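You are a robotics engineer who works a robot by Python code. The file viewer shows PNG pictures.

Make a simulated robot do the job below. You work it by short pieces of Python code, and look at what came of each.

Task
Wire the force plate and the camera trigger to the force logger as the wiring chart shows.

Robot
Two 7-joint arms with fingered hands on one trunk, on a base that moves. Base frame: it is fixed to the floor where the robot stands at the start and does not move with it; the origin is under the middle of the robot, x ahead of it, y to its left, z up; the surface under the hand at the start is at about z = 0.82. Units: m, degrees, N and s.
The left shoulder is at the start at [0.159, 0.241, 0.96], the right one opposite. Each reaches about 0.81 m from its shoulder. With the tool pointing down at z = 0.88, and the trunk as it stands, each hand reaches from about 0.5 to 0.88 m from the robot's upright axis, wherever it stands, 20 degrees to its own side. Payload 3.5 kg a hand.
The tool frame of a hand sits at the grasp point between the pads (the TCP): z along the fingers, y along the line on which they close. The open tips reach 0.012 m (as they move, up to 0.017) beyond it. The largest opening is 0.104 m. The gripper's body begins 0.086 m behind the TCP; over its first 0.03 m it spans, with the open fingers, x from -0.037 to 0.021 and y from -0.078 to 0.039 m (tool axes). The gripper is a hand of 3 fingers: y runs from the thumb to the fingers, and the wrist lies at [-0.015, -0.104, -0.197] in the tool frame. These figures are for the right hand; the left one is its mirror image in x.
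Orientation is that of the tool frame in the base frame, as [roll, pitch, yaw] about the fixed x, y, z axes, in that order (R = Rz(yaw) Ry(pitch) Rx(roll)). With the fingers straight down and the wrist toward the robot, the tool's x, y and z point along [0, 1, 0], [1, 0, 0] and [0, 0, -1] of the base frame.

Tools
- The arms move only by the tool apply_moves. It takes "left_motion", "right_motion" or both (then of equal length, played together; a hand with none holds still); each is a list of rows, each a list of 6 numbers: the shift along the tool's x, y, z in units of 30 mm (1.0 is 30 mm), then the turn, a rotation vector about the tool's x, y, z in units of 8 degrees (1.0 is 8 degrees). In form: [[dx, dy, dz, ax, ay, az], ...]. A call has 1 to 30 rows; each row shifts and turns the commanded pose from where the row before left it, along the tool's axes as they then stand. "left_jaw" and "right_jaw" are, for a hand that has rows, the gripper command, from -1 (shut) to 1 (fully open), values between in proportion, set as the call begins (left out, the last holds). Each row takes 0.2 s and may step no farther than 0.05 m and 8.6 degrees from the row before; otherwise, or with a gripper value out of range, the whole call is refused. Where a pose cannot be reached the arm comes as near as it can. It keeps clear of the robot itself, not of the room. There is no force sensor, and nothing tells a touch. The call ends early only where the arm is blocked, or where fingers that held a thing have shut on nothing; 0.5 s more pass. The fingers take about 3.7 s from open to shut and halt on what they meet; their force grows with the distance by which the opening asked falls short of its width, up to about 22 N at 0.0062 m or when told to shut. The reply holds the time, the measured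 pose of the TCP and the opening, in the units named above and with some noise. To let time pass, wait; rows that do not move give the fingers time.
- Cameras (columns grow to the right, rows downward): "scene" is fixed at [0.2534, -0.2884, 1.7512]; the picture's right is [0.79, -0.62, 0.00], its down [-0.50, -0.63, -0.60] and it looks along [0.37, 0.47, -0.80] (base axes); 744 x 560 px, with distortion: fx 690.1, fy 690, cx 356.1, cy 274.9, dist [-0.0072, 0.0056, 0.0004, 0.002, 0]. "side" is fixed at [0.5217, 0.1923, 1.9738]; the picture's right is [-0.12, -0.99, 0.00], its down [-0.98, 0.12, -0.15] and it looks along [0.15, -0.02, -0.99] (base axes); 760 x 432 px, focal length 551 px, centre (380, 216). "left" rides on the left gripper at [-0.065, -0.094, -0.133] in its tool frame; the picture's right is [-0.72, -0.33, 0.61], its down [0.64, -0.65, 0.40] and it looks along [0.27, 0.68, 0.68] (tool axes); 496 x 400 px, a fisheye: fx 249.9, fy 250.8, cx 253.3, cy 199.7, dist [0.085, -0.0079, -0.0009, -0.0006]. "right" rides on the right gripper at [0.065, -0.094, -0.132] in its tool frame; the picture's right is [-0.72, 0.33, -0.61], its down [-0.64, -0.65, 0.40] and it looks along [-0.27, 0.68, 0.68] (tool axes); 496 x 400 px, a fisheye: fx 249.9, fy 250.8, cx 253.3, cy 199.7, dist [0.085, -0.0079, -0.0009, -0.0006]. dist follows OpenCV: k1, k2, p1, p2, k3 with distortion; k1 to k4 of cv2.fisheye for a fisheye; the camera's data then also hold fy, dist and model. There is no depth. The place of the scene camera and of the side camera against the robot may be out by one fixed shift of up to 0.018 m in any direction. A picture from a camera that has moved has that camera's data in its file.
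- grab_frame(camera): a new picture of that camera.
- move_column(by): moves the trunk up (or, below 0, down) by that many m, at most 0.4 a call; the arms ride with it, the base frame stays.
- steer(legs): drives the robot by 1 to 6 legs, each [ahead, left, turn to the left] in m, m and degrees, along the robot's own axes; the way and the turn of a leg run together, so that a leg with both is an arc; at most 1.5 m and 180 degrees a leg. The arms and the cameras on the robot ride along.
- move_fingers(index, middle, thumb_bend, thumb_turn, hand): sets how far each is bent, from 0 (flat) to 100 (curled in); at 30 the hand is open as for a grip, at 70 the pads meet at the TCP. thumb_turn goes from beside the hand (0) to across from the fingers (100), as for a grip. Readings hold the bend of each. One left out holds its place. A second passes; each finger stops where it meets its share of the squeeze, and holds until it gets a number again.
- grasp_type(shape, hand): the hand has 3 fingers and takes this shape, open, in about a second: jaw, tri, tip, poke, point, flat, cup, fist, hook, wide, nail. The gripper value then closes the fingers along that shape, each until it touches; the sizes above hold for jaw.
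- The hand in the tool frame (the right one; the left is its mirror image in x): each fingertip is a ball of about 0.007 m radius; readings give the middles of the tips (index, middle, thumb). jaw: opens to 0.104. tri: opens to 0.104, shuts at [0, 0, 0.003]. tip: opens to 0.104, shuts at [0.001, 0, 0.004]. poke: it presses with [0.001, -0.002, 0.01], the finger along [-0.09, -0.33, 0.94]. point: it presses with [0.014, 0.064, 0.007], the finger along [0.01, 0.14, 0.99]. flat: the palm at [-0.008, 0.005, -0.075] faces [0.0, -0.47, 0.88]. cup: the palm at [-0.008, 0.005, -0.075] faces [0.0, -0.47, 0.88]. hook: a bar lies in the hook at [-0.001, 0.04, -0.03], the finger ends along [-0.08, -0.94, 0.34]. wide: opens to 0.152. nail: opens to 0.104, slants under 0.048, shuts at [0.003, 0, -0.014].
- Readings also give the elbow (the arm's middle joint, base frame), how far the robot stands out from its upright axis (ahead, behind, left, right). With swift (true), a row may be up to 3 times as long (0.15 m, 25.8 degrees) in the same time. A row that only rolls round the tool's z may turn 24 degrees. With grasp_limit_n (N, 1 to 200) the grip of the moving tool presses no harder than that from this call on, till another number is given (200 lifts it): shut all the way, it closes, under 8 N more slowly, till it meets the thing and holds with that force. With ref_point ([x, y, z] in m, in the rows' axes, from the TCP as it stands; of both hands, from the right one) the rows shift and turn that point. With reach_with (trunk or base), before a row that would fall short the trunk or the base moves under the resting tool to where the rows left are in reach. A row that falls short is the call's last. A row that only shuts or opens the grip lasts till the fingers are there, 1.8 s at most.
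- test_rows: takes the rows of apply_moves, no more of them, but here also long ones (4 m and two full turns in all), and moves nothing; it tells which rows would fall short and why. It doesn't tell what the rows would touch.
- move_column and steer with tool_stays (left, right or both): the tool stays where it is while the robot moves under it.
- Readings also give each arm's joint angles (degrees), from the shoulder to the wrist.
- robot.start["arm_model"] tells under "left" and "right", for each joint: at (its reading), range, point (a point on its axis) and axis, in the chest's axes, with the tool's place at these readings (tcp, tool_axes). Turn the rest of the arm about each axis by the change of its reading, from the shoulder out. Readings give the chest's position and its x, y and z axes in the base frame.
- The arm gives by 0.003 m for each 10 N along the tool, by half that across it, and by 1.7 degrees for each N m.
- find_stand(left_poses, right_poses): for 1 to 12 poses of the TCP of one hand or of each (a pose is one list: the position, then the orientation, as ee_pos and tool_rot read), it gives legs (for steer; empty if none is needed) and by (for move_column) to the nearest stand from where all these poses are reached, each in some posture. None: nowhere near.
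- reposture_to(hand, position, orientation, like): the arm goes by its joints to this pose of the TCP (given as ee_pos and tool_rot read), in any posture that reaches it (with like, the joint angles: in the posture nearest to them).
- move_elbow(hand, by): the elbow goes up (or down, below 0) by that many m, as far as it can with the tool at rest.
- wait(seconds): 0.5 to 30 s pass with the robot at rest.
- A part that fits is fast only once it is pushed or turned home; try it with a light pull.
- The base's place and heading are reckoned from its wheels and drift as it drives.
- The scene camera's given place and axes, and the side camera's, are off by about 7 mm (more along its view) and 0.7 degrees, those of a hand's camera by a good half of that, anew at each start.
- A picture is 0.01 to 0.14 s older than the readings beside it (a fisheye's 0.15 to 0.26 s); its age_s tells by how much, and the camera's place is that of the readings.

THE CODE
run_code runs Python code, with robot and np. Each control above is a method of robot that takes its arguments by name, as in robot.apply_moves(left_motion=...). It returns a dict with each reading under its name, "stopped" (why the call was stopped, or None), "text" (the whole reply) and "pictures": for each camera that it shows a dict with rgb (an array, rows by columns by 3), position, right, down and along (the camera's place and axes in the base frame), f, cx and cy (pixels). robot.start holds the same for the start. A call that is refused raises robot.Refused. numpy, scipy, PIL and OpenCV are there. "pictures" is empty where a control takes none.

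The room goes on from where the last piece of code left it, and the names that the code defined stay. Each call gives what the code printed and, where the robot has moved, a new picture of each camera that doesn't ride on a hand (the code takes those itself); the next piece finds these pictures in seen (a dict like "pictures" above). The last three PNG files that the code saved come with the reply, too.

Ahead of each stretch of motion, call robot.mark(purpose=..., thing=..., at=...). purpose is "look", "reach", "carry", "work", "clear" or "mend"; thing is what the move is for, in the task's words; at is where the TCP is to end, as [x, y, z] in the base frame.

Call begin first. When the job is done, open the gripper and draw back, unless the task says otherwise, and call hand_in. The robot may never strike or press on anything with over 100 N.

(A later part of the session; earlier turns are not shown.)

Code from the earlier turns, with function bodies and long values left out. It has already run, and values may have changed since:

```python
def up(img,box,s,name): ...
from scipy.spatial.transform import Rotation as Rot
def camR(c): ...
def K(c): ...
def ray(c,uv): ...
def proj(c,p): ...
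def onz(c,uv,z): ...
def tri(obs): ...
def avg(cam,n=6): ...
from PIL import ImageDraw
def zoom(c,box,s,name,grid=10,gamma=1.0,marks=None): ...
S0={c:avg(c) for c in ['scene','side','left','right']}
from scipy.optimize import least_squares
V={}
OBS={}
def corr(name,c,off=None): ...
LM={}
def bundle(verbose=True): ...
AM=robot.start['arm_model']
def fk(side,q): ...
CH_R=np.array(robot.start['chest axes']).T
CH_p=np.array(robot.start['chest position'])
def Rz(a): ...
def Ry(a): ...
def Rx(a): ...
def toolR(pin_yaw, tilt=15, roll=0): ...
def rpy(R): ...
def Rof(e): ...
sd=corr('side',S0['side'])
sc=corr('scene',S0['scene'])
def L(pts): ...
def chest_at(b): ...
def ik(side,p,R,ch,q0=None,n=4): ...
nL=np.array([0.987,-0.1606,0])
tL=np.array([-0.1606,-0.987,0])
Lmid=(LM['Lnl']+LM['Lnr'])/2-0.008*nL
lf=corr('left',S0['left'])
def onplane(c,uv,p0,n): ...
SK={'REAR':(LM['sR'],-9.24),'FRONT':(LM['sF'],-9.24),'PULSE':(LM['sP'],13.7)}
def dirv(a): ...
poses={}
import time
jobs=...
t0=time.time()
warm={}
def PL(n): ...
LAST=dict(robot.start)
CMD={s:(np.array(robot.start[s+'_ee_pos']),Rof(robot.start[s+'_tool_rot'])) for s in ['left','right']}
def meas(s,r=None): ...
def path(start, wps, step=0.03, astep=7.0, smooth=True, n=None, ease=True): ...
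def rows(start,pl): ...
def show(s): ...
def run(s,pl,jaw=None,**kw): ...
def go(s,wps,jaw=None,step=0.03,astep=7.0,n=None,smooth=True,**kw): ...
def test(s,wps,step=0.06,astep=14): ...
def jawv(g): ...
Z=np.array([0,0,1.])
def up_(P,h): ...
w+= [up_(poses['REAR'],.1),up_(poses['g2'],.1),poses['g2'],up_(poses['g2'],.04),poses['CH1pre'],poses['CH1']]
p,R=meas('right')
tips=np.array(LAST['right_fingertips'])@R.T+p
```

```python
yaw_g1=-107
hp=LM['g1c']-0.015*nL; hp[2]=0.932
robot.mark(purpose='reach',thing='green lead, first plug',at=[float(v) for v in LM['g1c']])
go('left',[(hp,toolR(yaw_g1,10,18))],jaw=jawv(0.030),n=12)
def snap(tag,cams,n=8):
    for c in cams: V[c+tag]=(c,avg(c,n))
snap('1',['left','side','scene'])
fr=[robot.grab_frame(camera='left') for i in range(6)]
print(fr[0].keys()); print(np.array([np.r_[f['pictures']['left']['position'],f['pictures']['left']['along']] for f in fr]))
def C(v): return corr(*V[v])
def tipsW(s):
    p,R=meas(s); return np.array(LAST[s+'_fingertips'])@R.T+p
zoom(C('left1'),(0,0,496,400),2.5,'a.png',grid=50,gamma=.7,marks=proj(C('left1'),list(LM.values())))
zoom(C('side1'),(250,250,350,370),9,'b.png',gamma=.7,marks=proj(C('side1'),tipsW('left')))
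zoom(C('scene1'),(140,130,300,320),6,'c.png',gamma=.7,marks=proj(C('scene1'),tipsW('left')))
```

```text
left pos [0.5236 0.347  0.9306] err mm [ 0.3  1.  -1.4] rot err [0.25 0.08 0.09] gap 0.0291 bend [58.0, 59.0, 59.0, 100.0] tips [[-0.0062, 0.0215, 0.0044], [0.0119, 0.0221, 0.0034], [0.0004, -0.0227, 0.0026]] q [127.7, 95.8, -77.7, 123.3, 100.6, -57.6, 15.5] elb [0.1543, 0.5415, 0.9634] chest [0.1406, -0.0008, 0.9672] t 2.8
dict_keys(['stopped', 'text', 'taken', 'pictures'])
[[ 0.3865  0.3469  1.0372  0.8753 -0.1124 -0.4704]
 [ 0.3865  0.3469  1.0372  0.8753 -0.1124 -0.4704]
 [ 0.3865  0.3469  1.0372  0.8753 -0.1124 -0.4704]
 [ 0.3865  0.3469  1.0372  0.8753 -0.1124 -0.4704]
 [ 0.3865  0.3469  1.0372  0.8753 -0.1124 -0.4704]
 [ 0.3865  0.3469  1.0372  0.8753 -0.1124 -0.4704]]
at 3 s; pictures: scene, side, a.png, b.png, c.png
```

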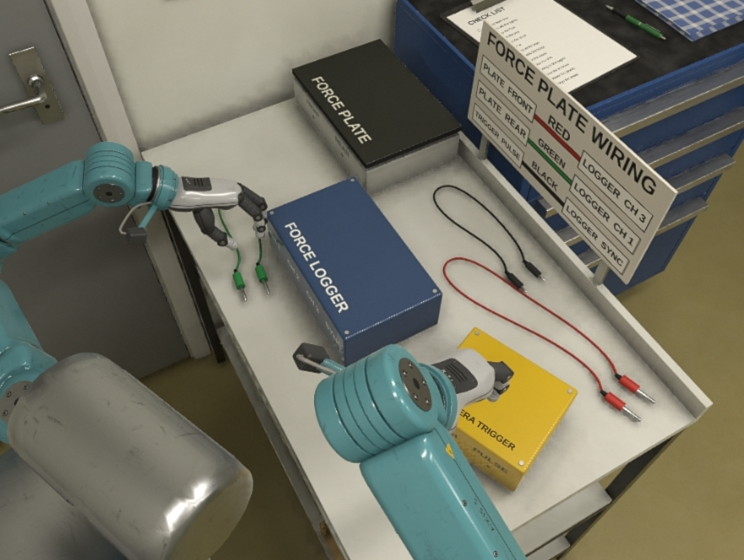

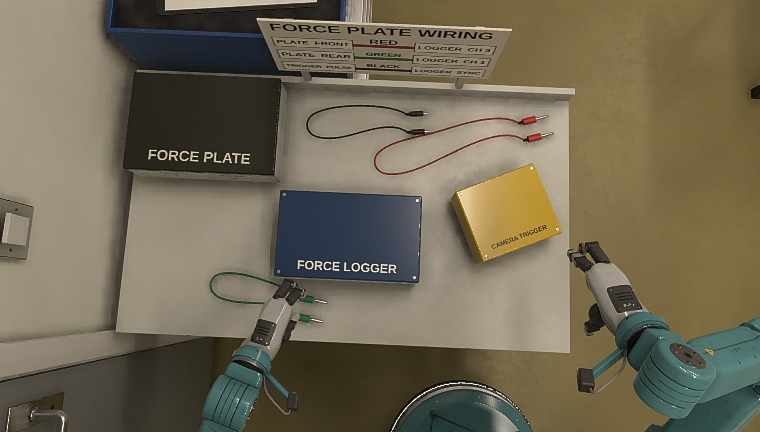

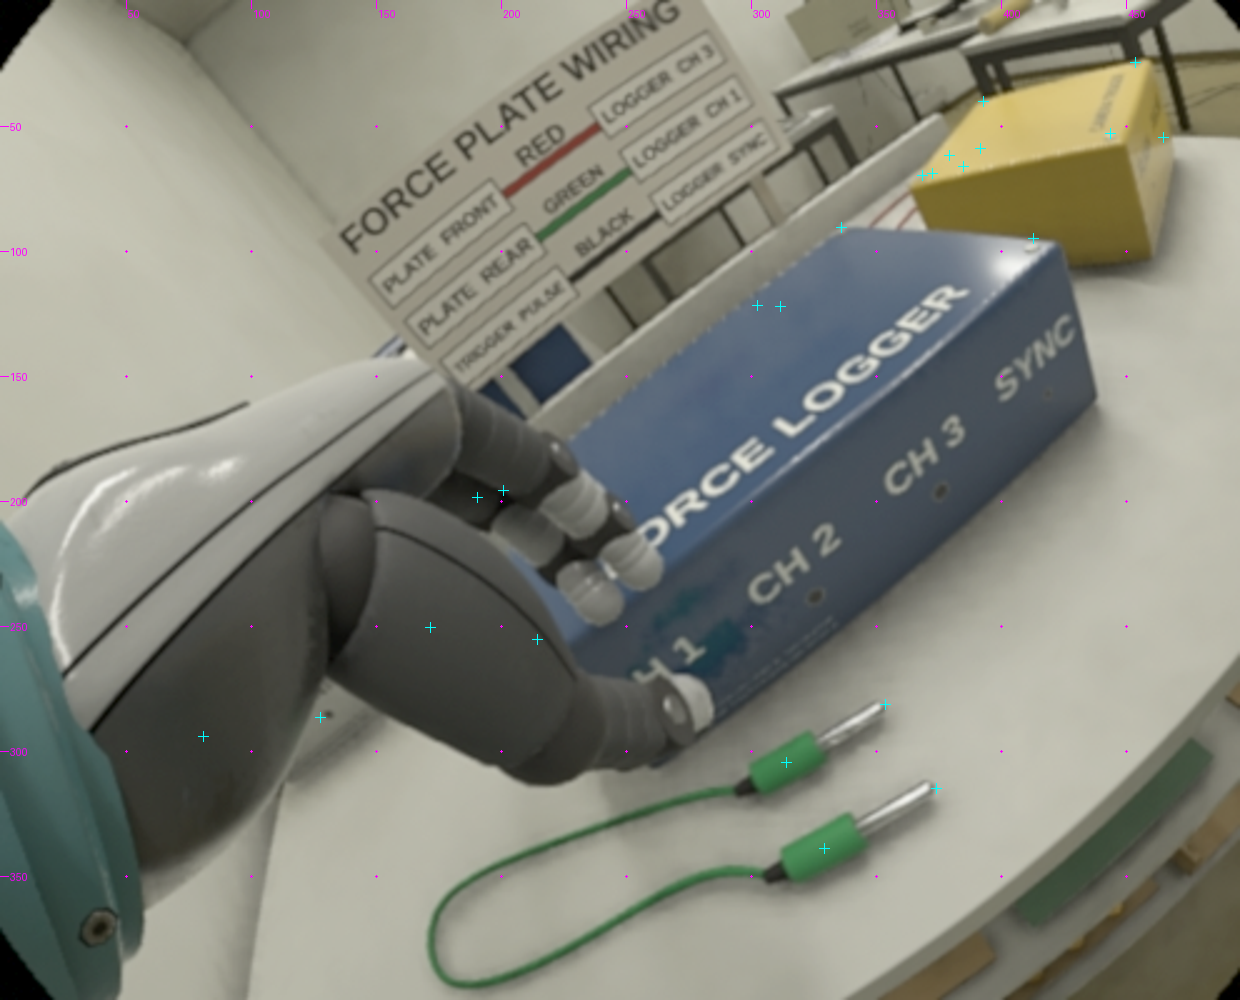

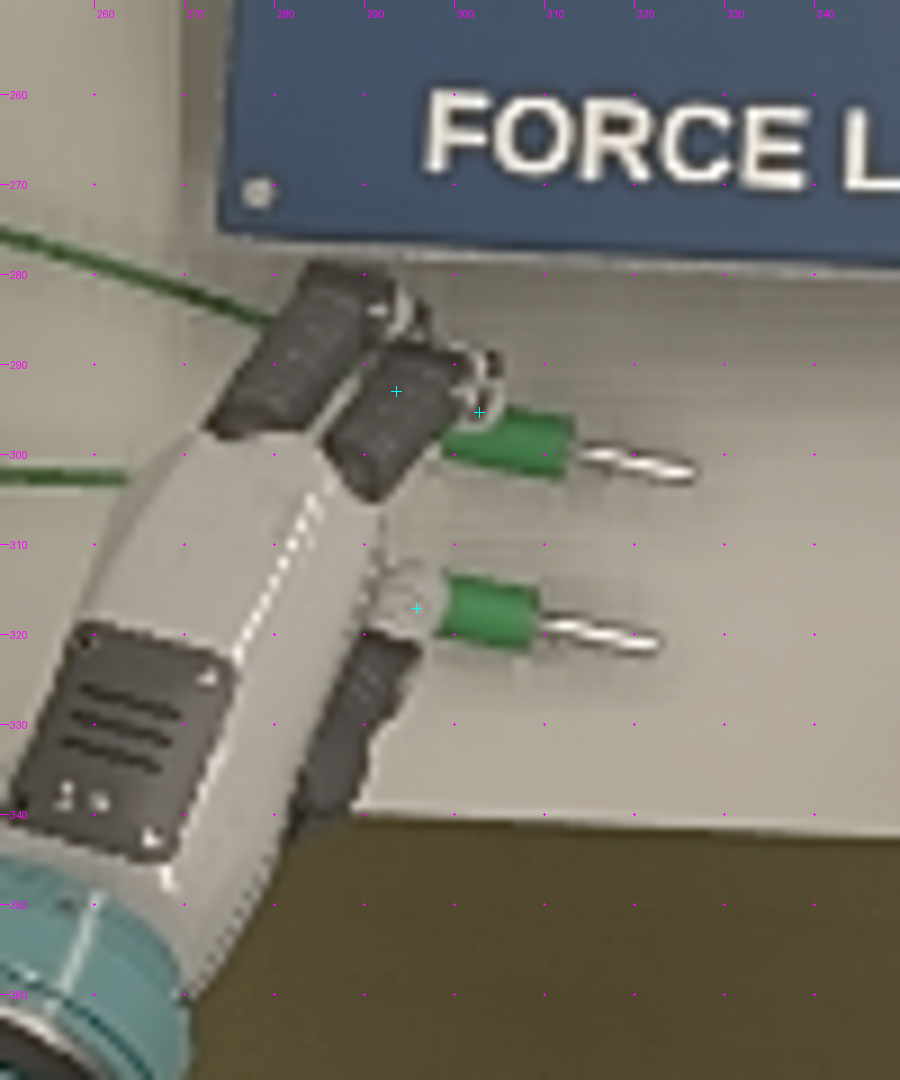

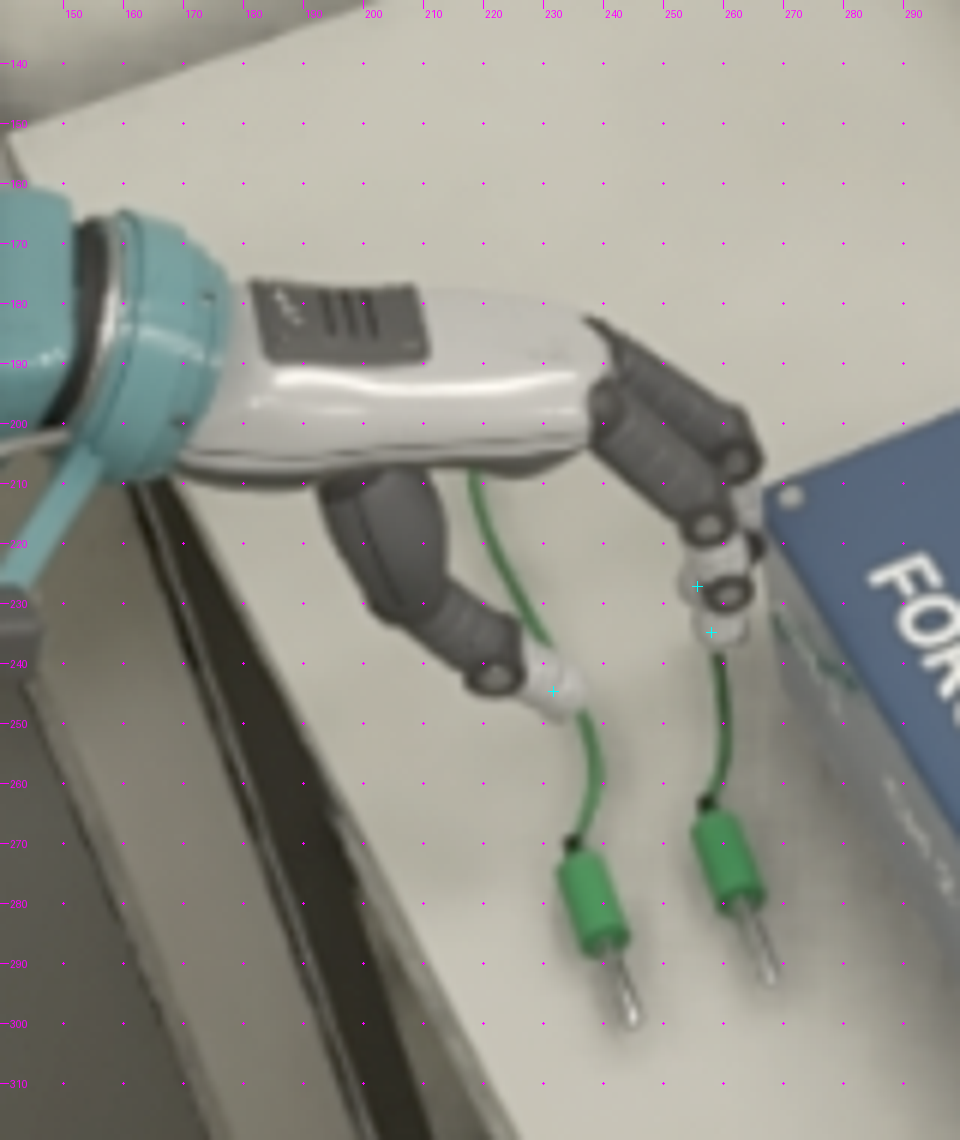

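```python
zoom(C('left1'),(285,270,385,360),12,'a.png',gamma=.8)
zoom(C('left1'),(290,80,450,270),6.5,'b.png',gamma=.7)
zoom(C('left1'),(105,260,165,320),14,'c.png',gamma=.8)
```

```text
at 3 s; pictures: a.png, b.png, c.png
```

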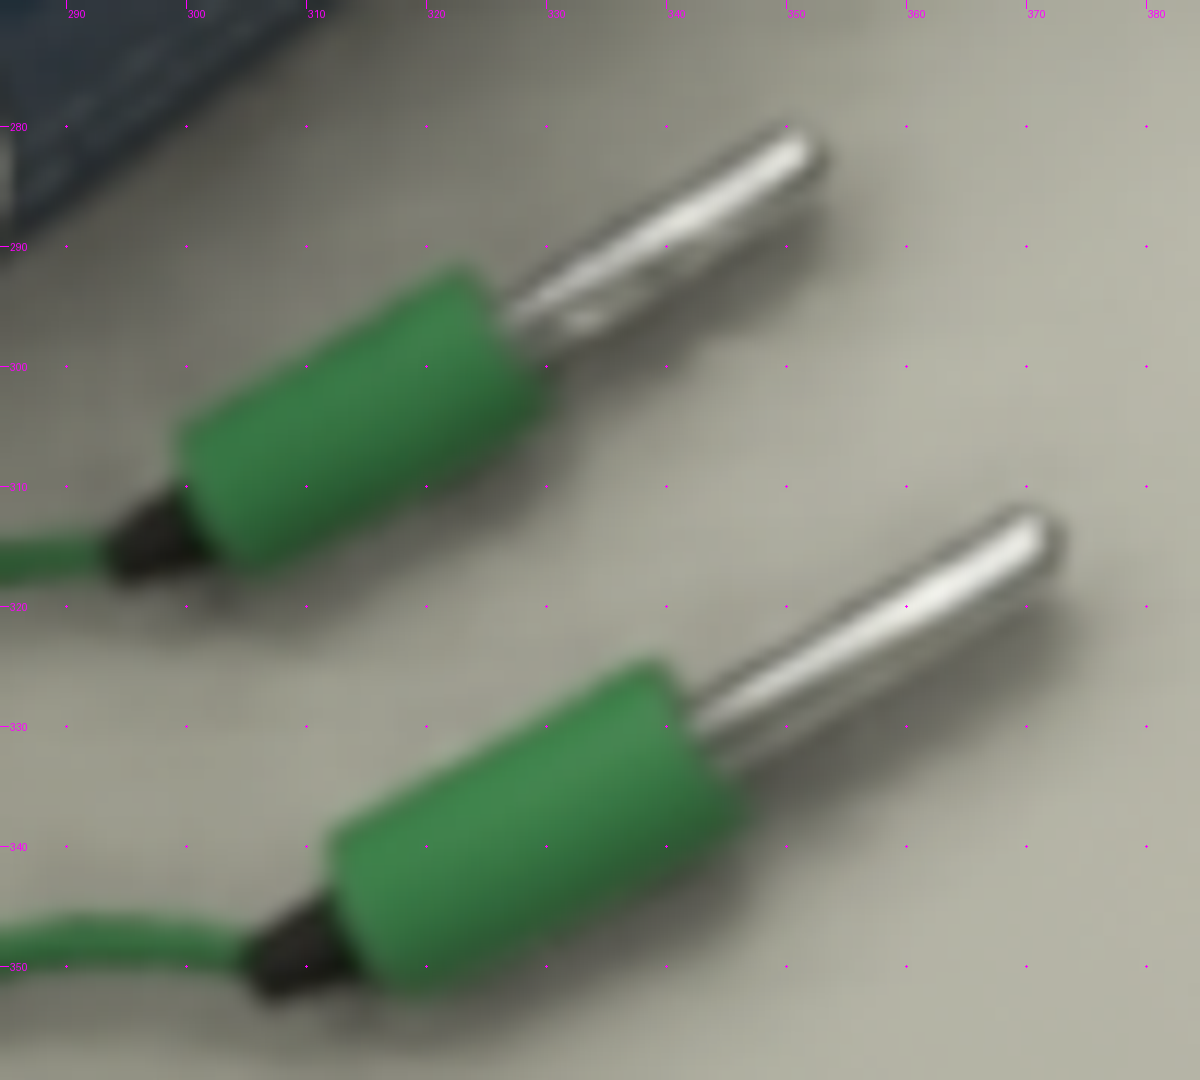

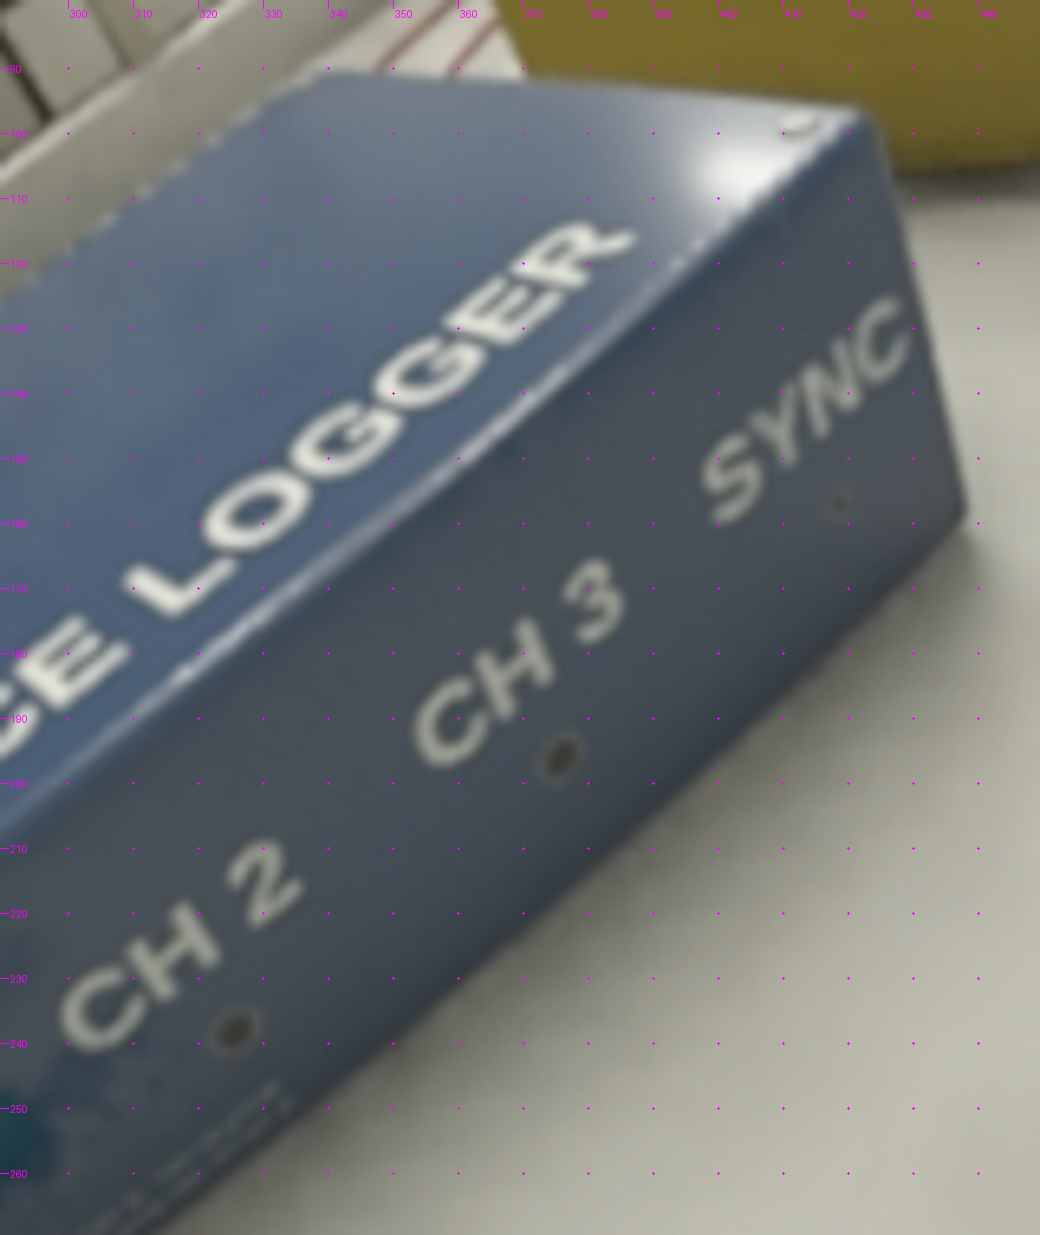

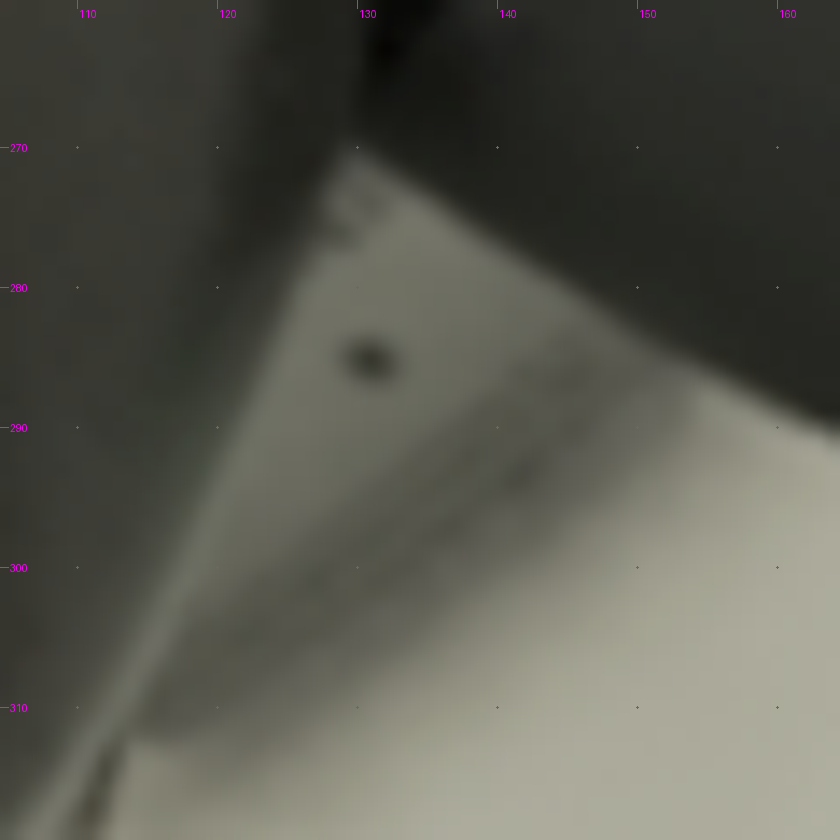

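```python
OBS['left1']={'g1c':(314.7,304.4),'g1t':(353.7,282.3),'g2c':(329.2,338.5),'g2t':(373.7,314.3),'Lnr':(412.3,98.4),'sF':(130.9,285.2),'s2':(325.7,237.9),'s3':(375.7,196.2),'sS':(418.6,156.7),'Lbr':(438.3,159.5)}
OBS['left0'].update({'s2':(333.5,228),'s3':(370.3,206.0),'Lbr':(424.8,178.7)})
OBS['right0']['Lbr']=(53.6,182.3); OBS['scene0']['Lbr']=(344.5,366.8)
bundle()
def toolpose(side,c):
    # tool pose from the hand camera's reported (uncorrected) pose
    Rc=camR(corr(side,c,np.zeros(6))); Rm,tm=MOUNT[side]; R=Rc@Rm.T
    return c['position']-R@tm,R
MOUNT={}
for s in ['left','right']:
    p,R=meas(s,robot.start); c=corr(s,S0[s],np.zeros(6)); MOUNT[s]=(R.T@camR(c),R.T@(c['position']-p)); print(MOUNT[s])
p,R=toolpose('left',V['left1'][1]); print(p,rpy(R),LAST['left_ee_pos'],LAST['left_tool_rot'],CMD['left'][0],rpy(CMD['left'][1]))
c=C('left1'); 
for g,pts in [('g2',[(311.5,339.7),(339.3,324.0),(347.2,337.2),(318.5,353.0)]),('g1',[(299.2,305.3),(323.3,291.0),(330.8,303.2),(306.3,317.8)])]:
    d=LM[g+'c']-c['position']; a=LM[g+'t']-LM[g+'c']; print('tip dist',np.linalg.norm(a),np.degrees(np.arctan2(a[1],a[0]))); a/=np.linalg.norm(a); n=d-a*(d@a)
    q=np.array([onplane(c,u,LM[g+'c'],n) for u in pts]); print(np.round(np.linalg.norm(q-np.roll(q,1,0),axis=1),4))
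```

```text
scene [  5.   -0.8 -29.1] [-0.85 -0.3   0.2 ] sd [3.6 3.6 5.6] [0.16 0.19 0.17]
side [ 0.9 -3.1 -7.8] [-0.15  0.14  0.17] sd [4.7 5.1 5.9] [0.26 0.23 0.2 ]
left [ 2.  -3.4  4. ] [ 0.09 -0.07  0.26] sd [2.4 2.1 2.2] [0.18 0.12 0.15]
right [  5.3   1.6 -10.3] [-0.16 -0.02  0.23] sd [2.2 2.4 2.2] [0.17 0.17 0.18]
Lbr [0.5449 0.1126 0.8184] [1.6 2.  2. ] {'scene0': 0.5, 'left0': 0.5, 'right0': 0.3, 'left1': 0.2}
Lfl [0.7484 0.3539 0.9071] [2.  2.7 1.9] {'side0': 0.2, 'scene0': 0.0, 'left0': 0.4, 'right0': 0.2}
Lfr [0.7044 0.0935 0.9072] [1.6 2.  1.9] {'side0': 0.1, 'scene0': 0.1, 'left0': 0.3, 'right0': 0.2}
Lnl [0.5981 0.3794 0.9071] [1.9 2.6 1.9] {'side0': 0.2, 'scene0': 0.2, 'left0': 0.2}
Lnr [0.5544 0.1186 0.9071] [1.5 2.  1.9] {'side0': 0.2, 'scene0': 0.2, 'left0': 0.4, 'right0': 0.2, 'left1': 0.3}
Pnl [0.8423 0.6704 0.9009] [3.  4.4 2.6] {'side0': 0.2, 'scene0': 0.3}
Pnr [0.7925 0.3702 0.9009] [2.2 2.9 2.6] {'side0': 0.1, 'scene0': 0.1}
Tfl [0.7083 0.0034 0.8967] [1.7 2.1 1.9] {'side0': 0.3, 'scene0': 0.3, 'left0': 0.2, 'right0': 0.2}
Tfr [ 0.7436 -0.1448  0.8968] [2.  2.5 1.9] {'side0': 0.0, 'scene0': 0.1, 'left0': 0.2, 'right0': 0.0}
Tnl [ 0.5801 -0.0275  0.8968] [1.6 2.  1.9] {'side0': 0.2, 'left0': 0.4, 'right0': 0.1}
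Tnr [ 0.6155 -0.1754  0.8967] [1.8 2.5 1.9] {'side0': 0.1, 'scene0': 0.1, 'left0': 0.3, 'right0': 0.1}
b1c [0.9111 0.0617 0.8205] [2.6 2.4 2.4] {'side0': 0.3, 'scene0': 0.2, 'left0': 0.2, 'right0': 0.3}
b2c [0.8696 0.064  0.8212] [2.4 2.3 2.3] {'side0': 0.2, 'scene0': 0.2, 'left0': 0.1, 'right0': 0.2}
g1c [0.5407 0.3422 0.824 ] [1.9 2.4 2. ] {'side0': 0.1, 'scene0': 0.1, 'left0': 0.3, 'left1': 0.1}
g1t [0.5278 0.3004 0.8214] [1.8 2.3 2.1] {'side0': 0.3, 'scene0': 0.1, 'left0': 0.3, 'left1': 0.1}
g2c [0.5028 0.3541 0.824 ] [1.9 2.4 2. ] {'scene0': 0.3, 'left0': 0.3, 'left1': 0.1}
g2t [0.4895 0.3124 0.8215] [1.9 2.3 2.2] {'side0': 0.1, 'scene0': 0.2, 'left0': 0.5, 'left1': 0.1}
r1c [ 0.8642 -0.1798  0.824 ] [2.6 2.8 2. ] {'side0': 0.1, 'scene0': 0.0, 'left0': 0.1, 'right0': 0.2}
r1t [ 0.8695 -0.2235  0.8248] [2.8 2.9 2.9] {'side0': 0.0, 'scene0': 0.0}
r2c [ 0.825 -0.185  0.824] [2.4 2.7 2. ] {'side0': 0.3, 'scene0': 0.1, 'right0': 0.2}
r2t [ 0.8297 -0.2283  0.8253] [2.7 2.9 2.9] {'side0': 0.1, 'scene0': 0.1}
s2 [0.5709 0.2865 0.8492] [2.  2.3 2.4] {'left0': 0.3, 'left1': 0.2}
s3 [0.5607 0.2157 0.8466] [1.8 2.2 2.3] {'left0': 0.2, 'left1': 0.1}
sF [0.8279 0.5818 0.8489] [2.7 3.9 2.4] {'side0': 0.5, 'scene0': 0.6, 'left1': 0.9}
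sP [ 0.5966 -0.1436  0.8468] [2.1 2.4 3.3] {'scene0': 0.2, 'right0': 0.3}
sR [0.8072 0.4617 0.8489] [2.4 3.3 2.4] {'side0': 0.0, 'scene0': 0.1, 'right0': 0.1}
(array([[-0.7188643 ,  0.64102702,  0.26892094],
       [-0.32642774, -0.65282989,  0.68356277],
       [ 0.61374184,  0.40360562,  0.6785451 ]]), array([-0.0643, -0.0921, -0.1327]))
(array([[-0.71939829, -0.64046939, -0.26882162],
       [ 0.32572553, -0.65289154,  0.68383881],
       [-0.61348918,  0.40439041,  0.67830629]]), array([ 0.0638, -0.0949, -0.1308]))
[0.52378379 0.34731549 0.93052677] [161.86845506   9.43700716  69.95221725] [0.5236, 0.347, 0.9306] [161.9, 9.3, 70.0] [0.52333575 0.34595596 0.932     ] [161.74061813   9.5059037   69.88114977]
tip dist 0.04393000845077163 -107.71282384667178
[0.0134 0.0285 0.0135 0.0288]
tip dist 0.04386981946685201 -107.2111893458595
[0.0143 0.028  0.014  0.0281]
at 3 s; pictures: none, as the robot has not moved
```

```python
yaw=-107.5
gp=LM['g2c']-0.001*dirv(yaw); gp[2]=0.8295
robot.mark(purpose='reach',thing='green lead, first plug',at=[float(v) for v in gp])
Rg=toolR(yaw,10,0)
go('left',[(gp+0.028*Z,Rg)],jaw=jawv(0.026),step=0.025,astep=6)
snap('2',['left','side','scene'])
def plugwire(cen,ax,L=0.028,r=0.007,pl=0.030,pr=0.0032):
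    ax=ax/np.linalg.norm(ax); u=np.cross(ax,Z);u/=np.linalg.norm(u);v=np.cross(ax,u)
    th=np.linspace(0,2*np.pi,25)[:,None]; circ=np.cos(th)*u+np.sin(th)*v
    return [cen-ax*L/2+r*circ,cen+ax*L/2+r*circ,cen+ax*L/2+pr*circ,cen+ax*(L/2+pl-pr)+pr*circ,np.array([cen+ax*(L/2+pl-pr),cen+ax*(L/2+pl)])]
def zo(v,cen,half,name,s=None,lines=(),pts=(),gamma=.75,grid=10):
    c=C(v) if isinstance(v,str) else v
    u=proj(c,cen) if len(cen)==3 else np.array(cen)
    box=[max(0,int(u[0]-half)),max(0,int(u[1]-half)),int(u[0]+half),int(u[1]+half)]
    s=s or 1000/(2*half)
    im=zoom(c,box,s,None,grid=grid,gamma=gamma,marks=proj(c,pts) if len(pts) else None); d=ImageDraw.Draw(im)
    for l in lines:
        uv=(proj(c,l)-box[:2]+0.5)*s; d.line([tuple(x) for x in uv],fill=(255,255,0))
    if name: im.save(name)
    return im
T=tipsW('left')
zo('left2',LM['g2c']+0.02*Z,90,'a.png',pts=T,lines=plugwire(LM['g2c'],LM['g2t']-LM['g2c'])+plugwire(LM['g1c'],LM['g1t']-LM['g1c']))
zo('side2',LM['g2c'],45,'b.png',pts=T)
zo('scene2',LM['g2c']+0.03*Z,55,'c.png',pts=T)
```

```text
left pos [0.5054 0.3571 0.8557] err mm [ 2.3  2.  -1.8] rot err [-0.15 -0.16  0.03] gap 0.0255 bend [60.0, 60.0, 60.0, 100.0] tips [[-0.0062, 0.0194, 0.0044], [0.0114, 0.0204, 0.0041], [-0.0006, -0.0203, 0.0028]] q [121.1, 92.3, -80.0, 120.9, 99.7, -67.3, 15.8] elb [0.178, 0.5413, 0.9665] chest [0.1405, -0.0009, 0.9672] t 4.3
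at 4 s; pictures: scene, side, a.png, b.png, c.png
```

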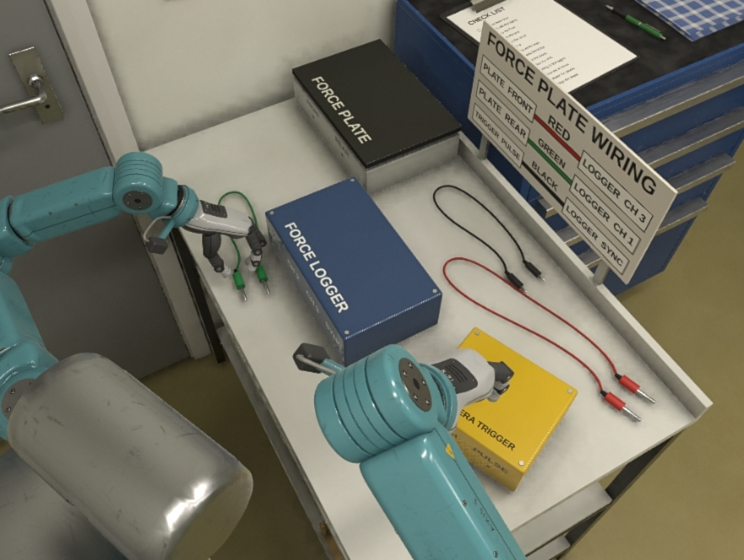

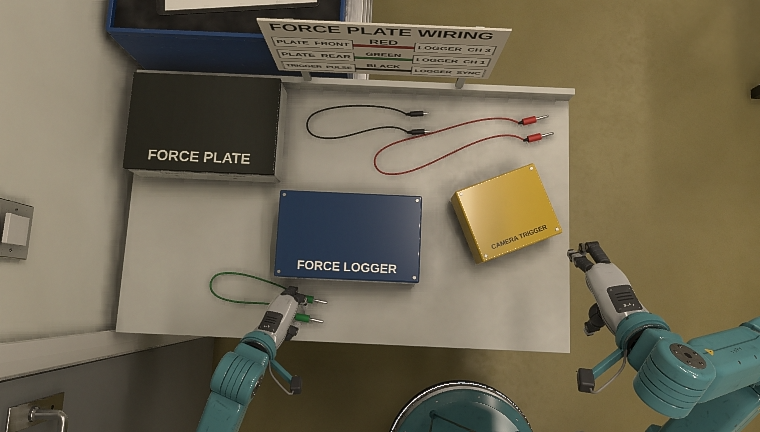

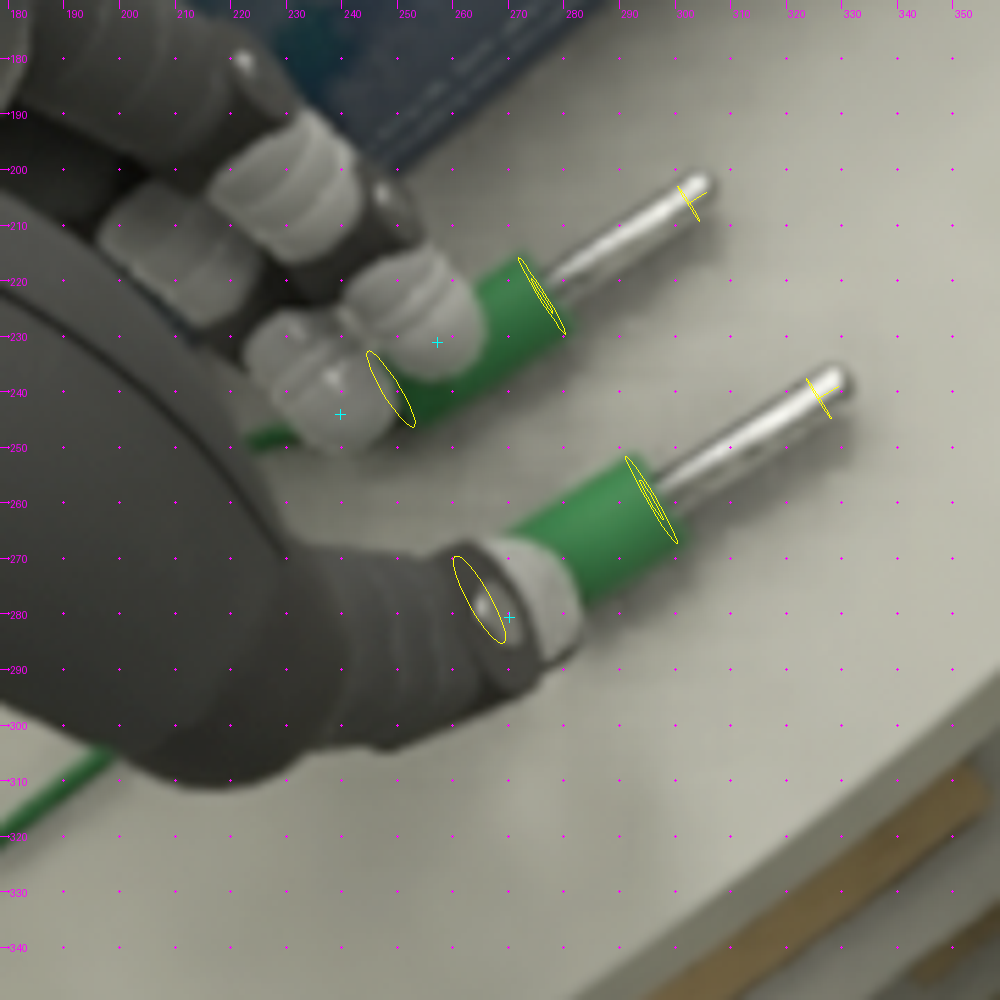

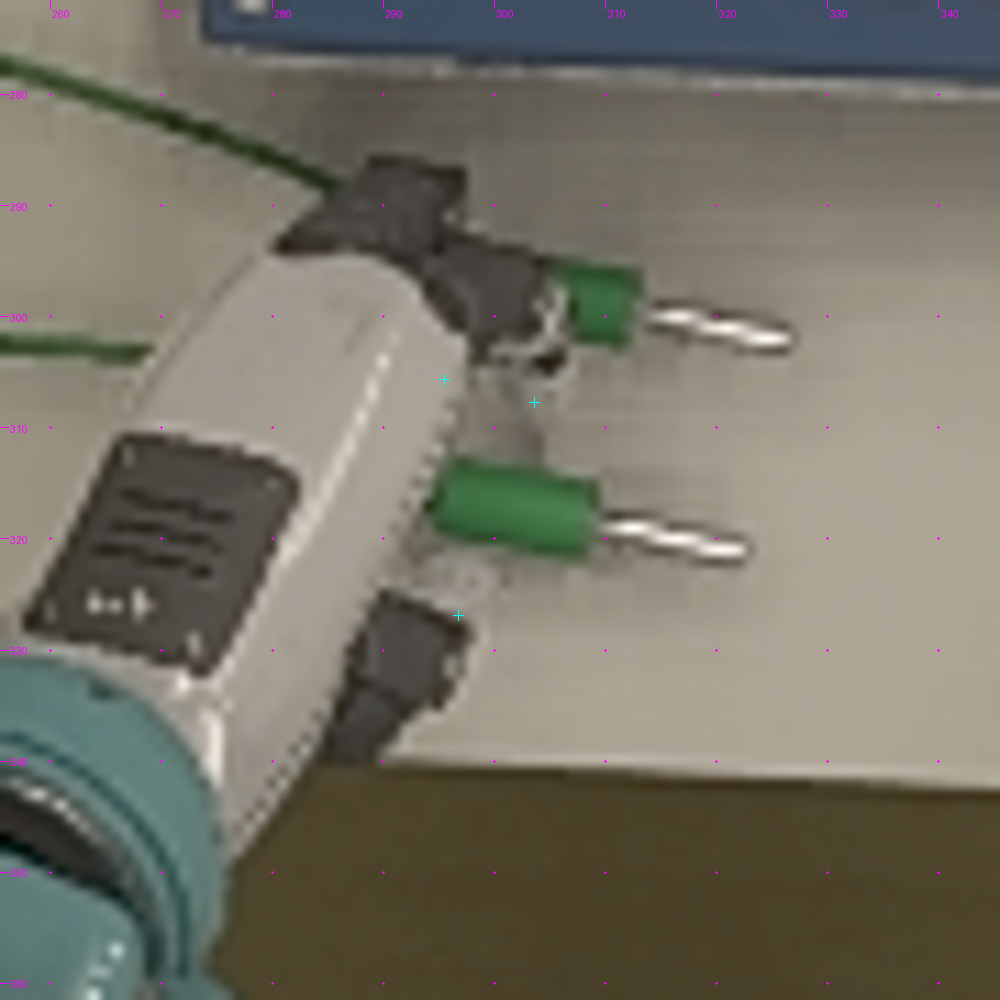

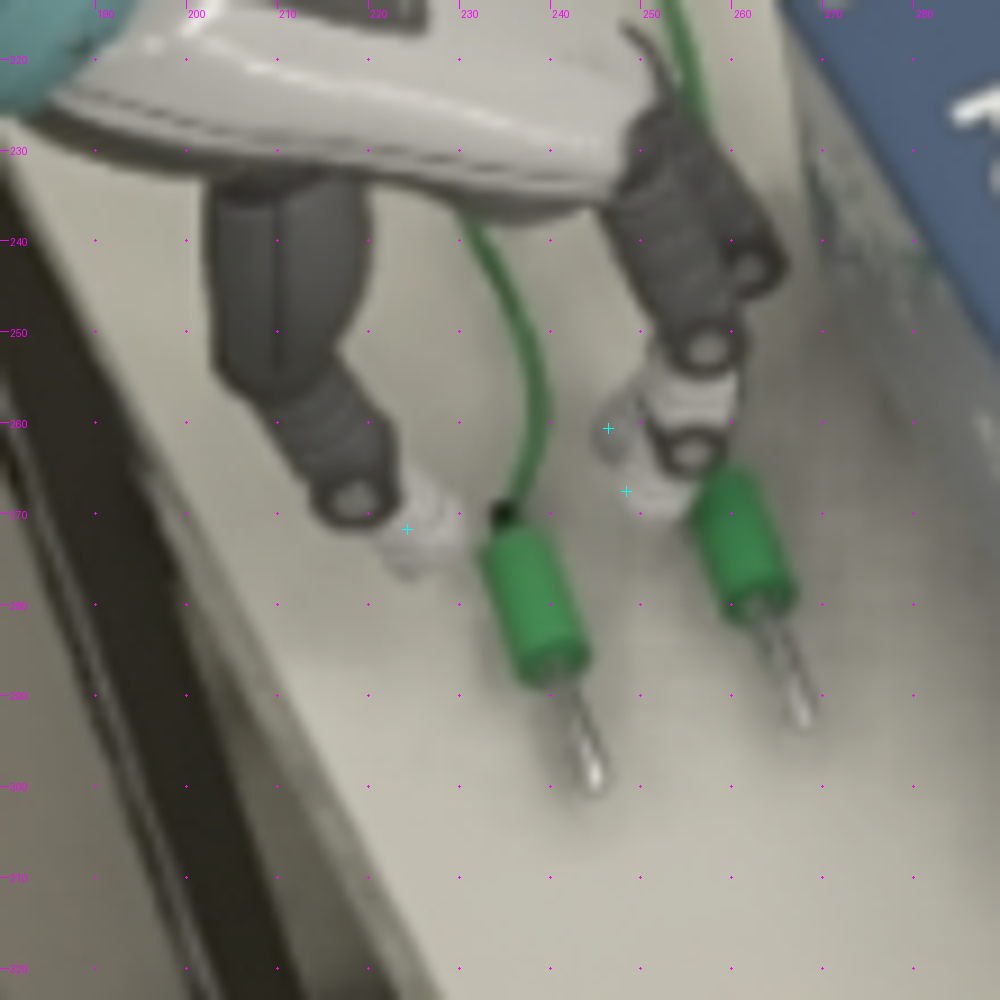

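```python
p,R=toolpose('left',V['left2'][1]); print(p,rpy(R),LAST['left_ee_pos'],LAST['left_tool_rot'],CMD['left'][0],rpy(CMD['left'][1]))
pf,Rf,_=fk('left',LAST['left_joint angles']); print('fk',CH_R@pf+CH_p)
pf,Rf,_=fk('left',[127.7, 95.8, -77.7, 123.3, 100.6, -57.6, 15.5]); print('fk1',CH_R@pf+CH_p)
print(LAST['text'])
print(robot.grab_frame(camera='left')['text'])
print(robot.test_rows(left_motion=[[0,0,0,0,0,0]]).keys())
zoom(C('left2'),(0,0,496,400),2.5,'a.png',grid=50,gamma=.7,marks=proj(C('left2'),list(LM.values())))
zoom(C('left2'),(180,0,440,200),5,'b.png',gamma=.6)
zo('left2',(290,235),50,'c.png')
```

```text
[0.50311788 0.35656908 0.85604794] [179.71396351  10.22430642  72.61353504] [0.5054, 0.3571, 0.8557] [179.8, 10.1, 72.5] [0.50314645 0.35509949 0.8575    ] [180.   10.   72.5]
fk [0.50522419 0.35525289 0.85542837]
fk1 [0.52472502 0.34632627 0.93050086]
clock: 4.3
left_ee_pos: [0.5054, 0.3571, 0.8557]
left_tool_rot: [179.8, 10.1, 72.5]
left_finger_gap: 0.0255
left_shape: jaw
left_bend: [60.0, 60.0, 60.0, 100.0]
left_fingertips: [[-0.0062, 0.0194, 0.0044], [0.0114, 0.0204, 0.0041], [-0.0006, -0.0203, 0.0028]]
left_joint angles: [121.1, 92.3, -80.0, 120.9, 99.7, -67.3, 15.8]
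left_elbow: [0.178, 0.5413, 0.9665]
right_ee_pos: [0.4944, -0.1186, 1.1162]
right_tool_rot: [180.0, 0.0, 90.0]
right_finger_gap: 0.1036
right_shape: jaw
right_bend: [30.0, 30.0, 30.0, 97.0]
right_fingertips: [[0.0061, 0.0584, 0.003], [-0.0113, 0.0582, 0.0043], [-0.0001, -0.0587, 0.0015]]
right_joint angles: [152.1, 27.7, -65.6, 95.1, 94.6, -115.2, 68.8]
right_elbow: [0.3668, -0.3557, 1.1453]
left joints allow a turn about the tool's z of: [170.0, -160.0]
trunk travel left (down, up): [-0.062, 0.692]
robot x, y, heading: [-0.0009, -0.0008, 0.1]
stands out: [0.569, 0.24, 0.606, 0.43]
chest position: [0.1405, -0.0009, 0.9672]
chest axes: [[0.9211, 0.0, -0.3893], [0.0, 1.0, 0.0], [0.3893, 0.0, 0.9211]]
taken
dict_keys(['stopped', 'text', 'every row is in reach', 'left fingertips at the last pose, as now bent (base frame)', 'pictures'])
at 4 s; pictures: scene, side, a.png, b.png, c.png
```

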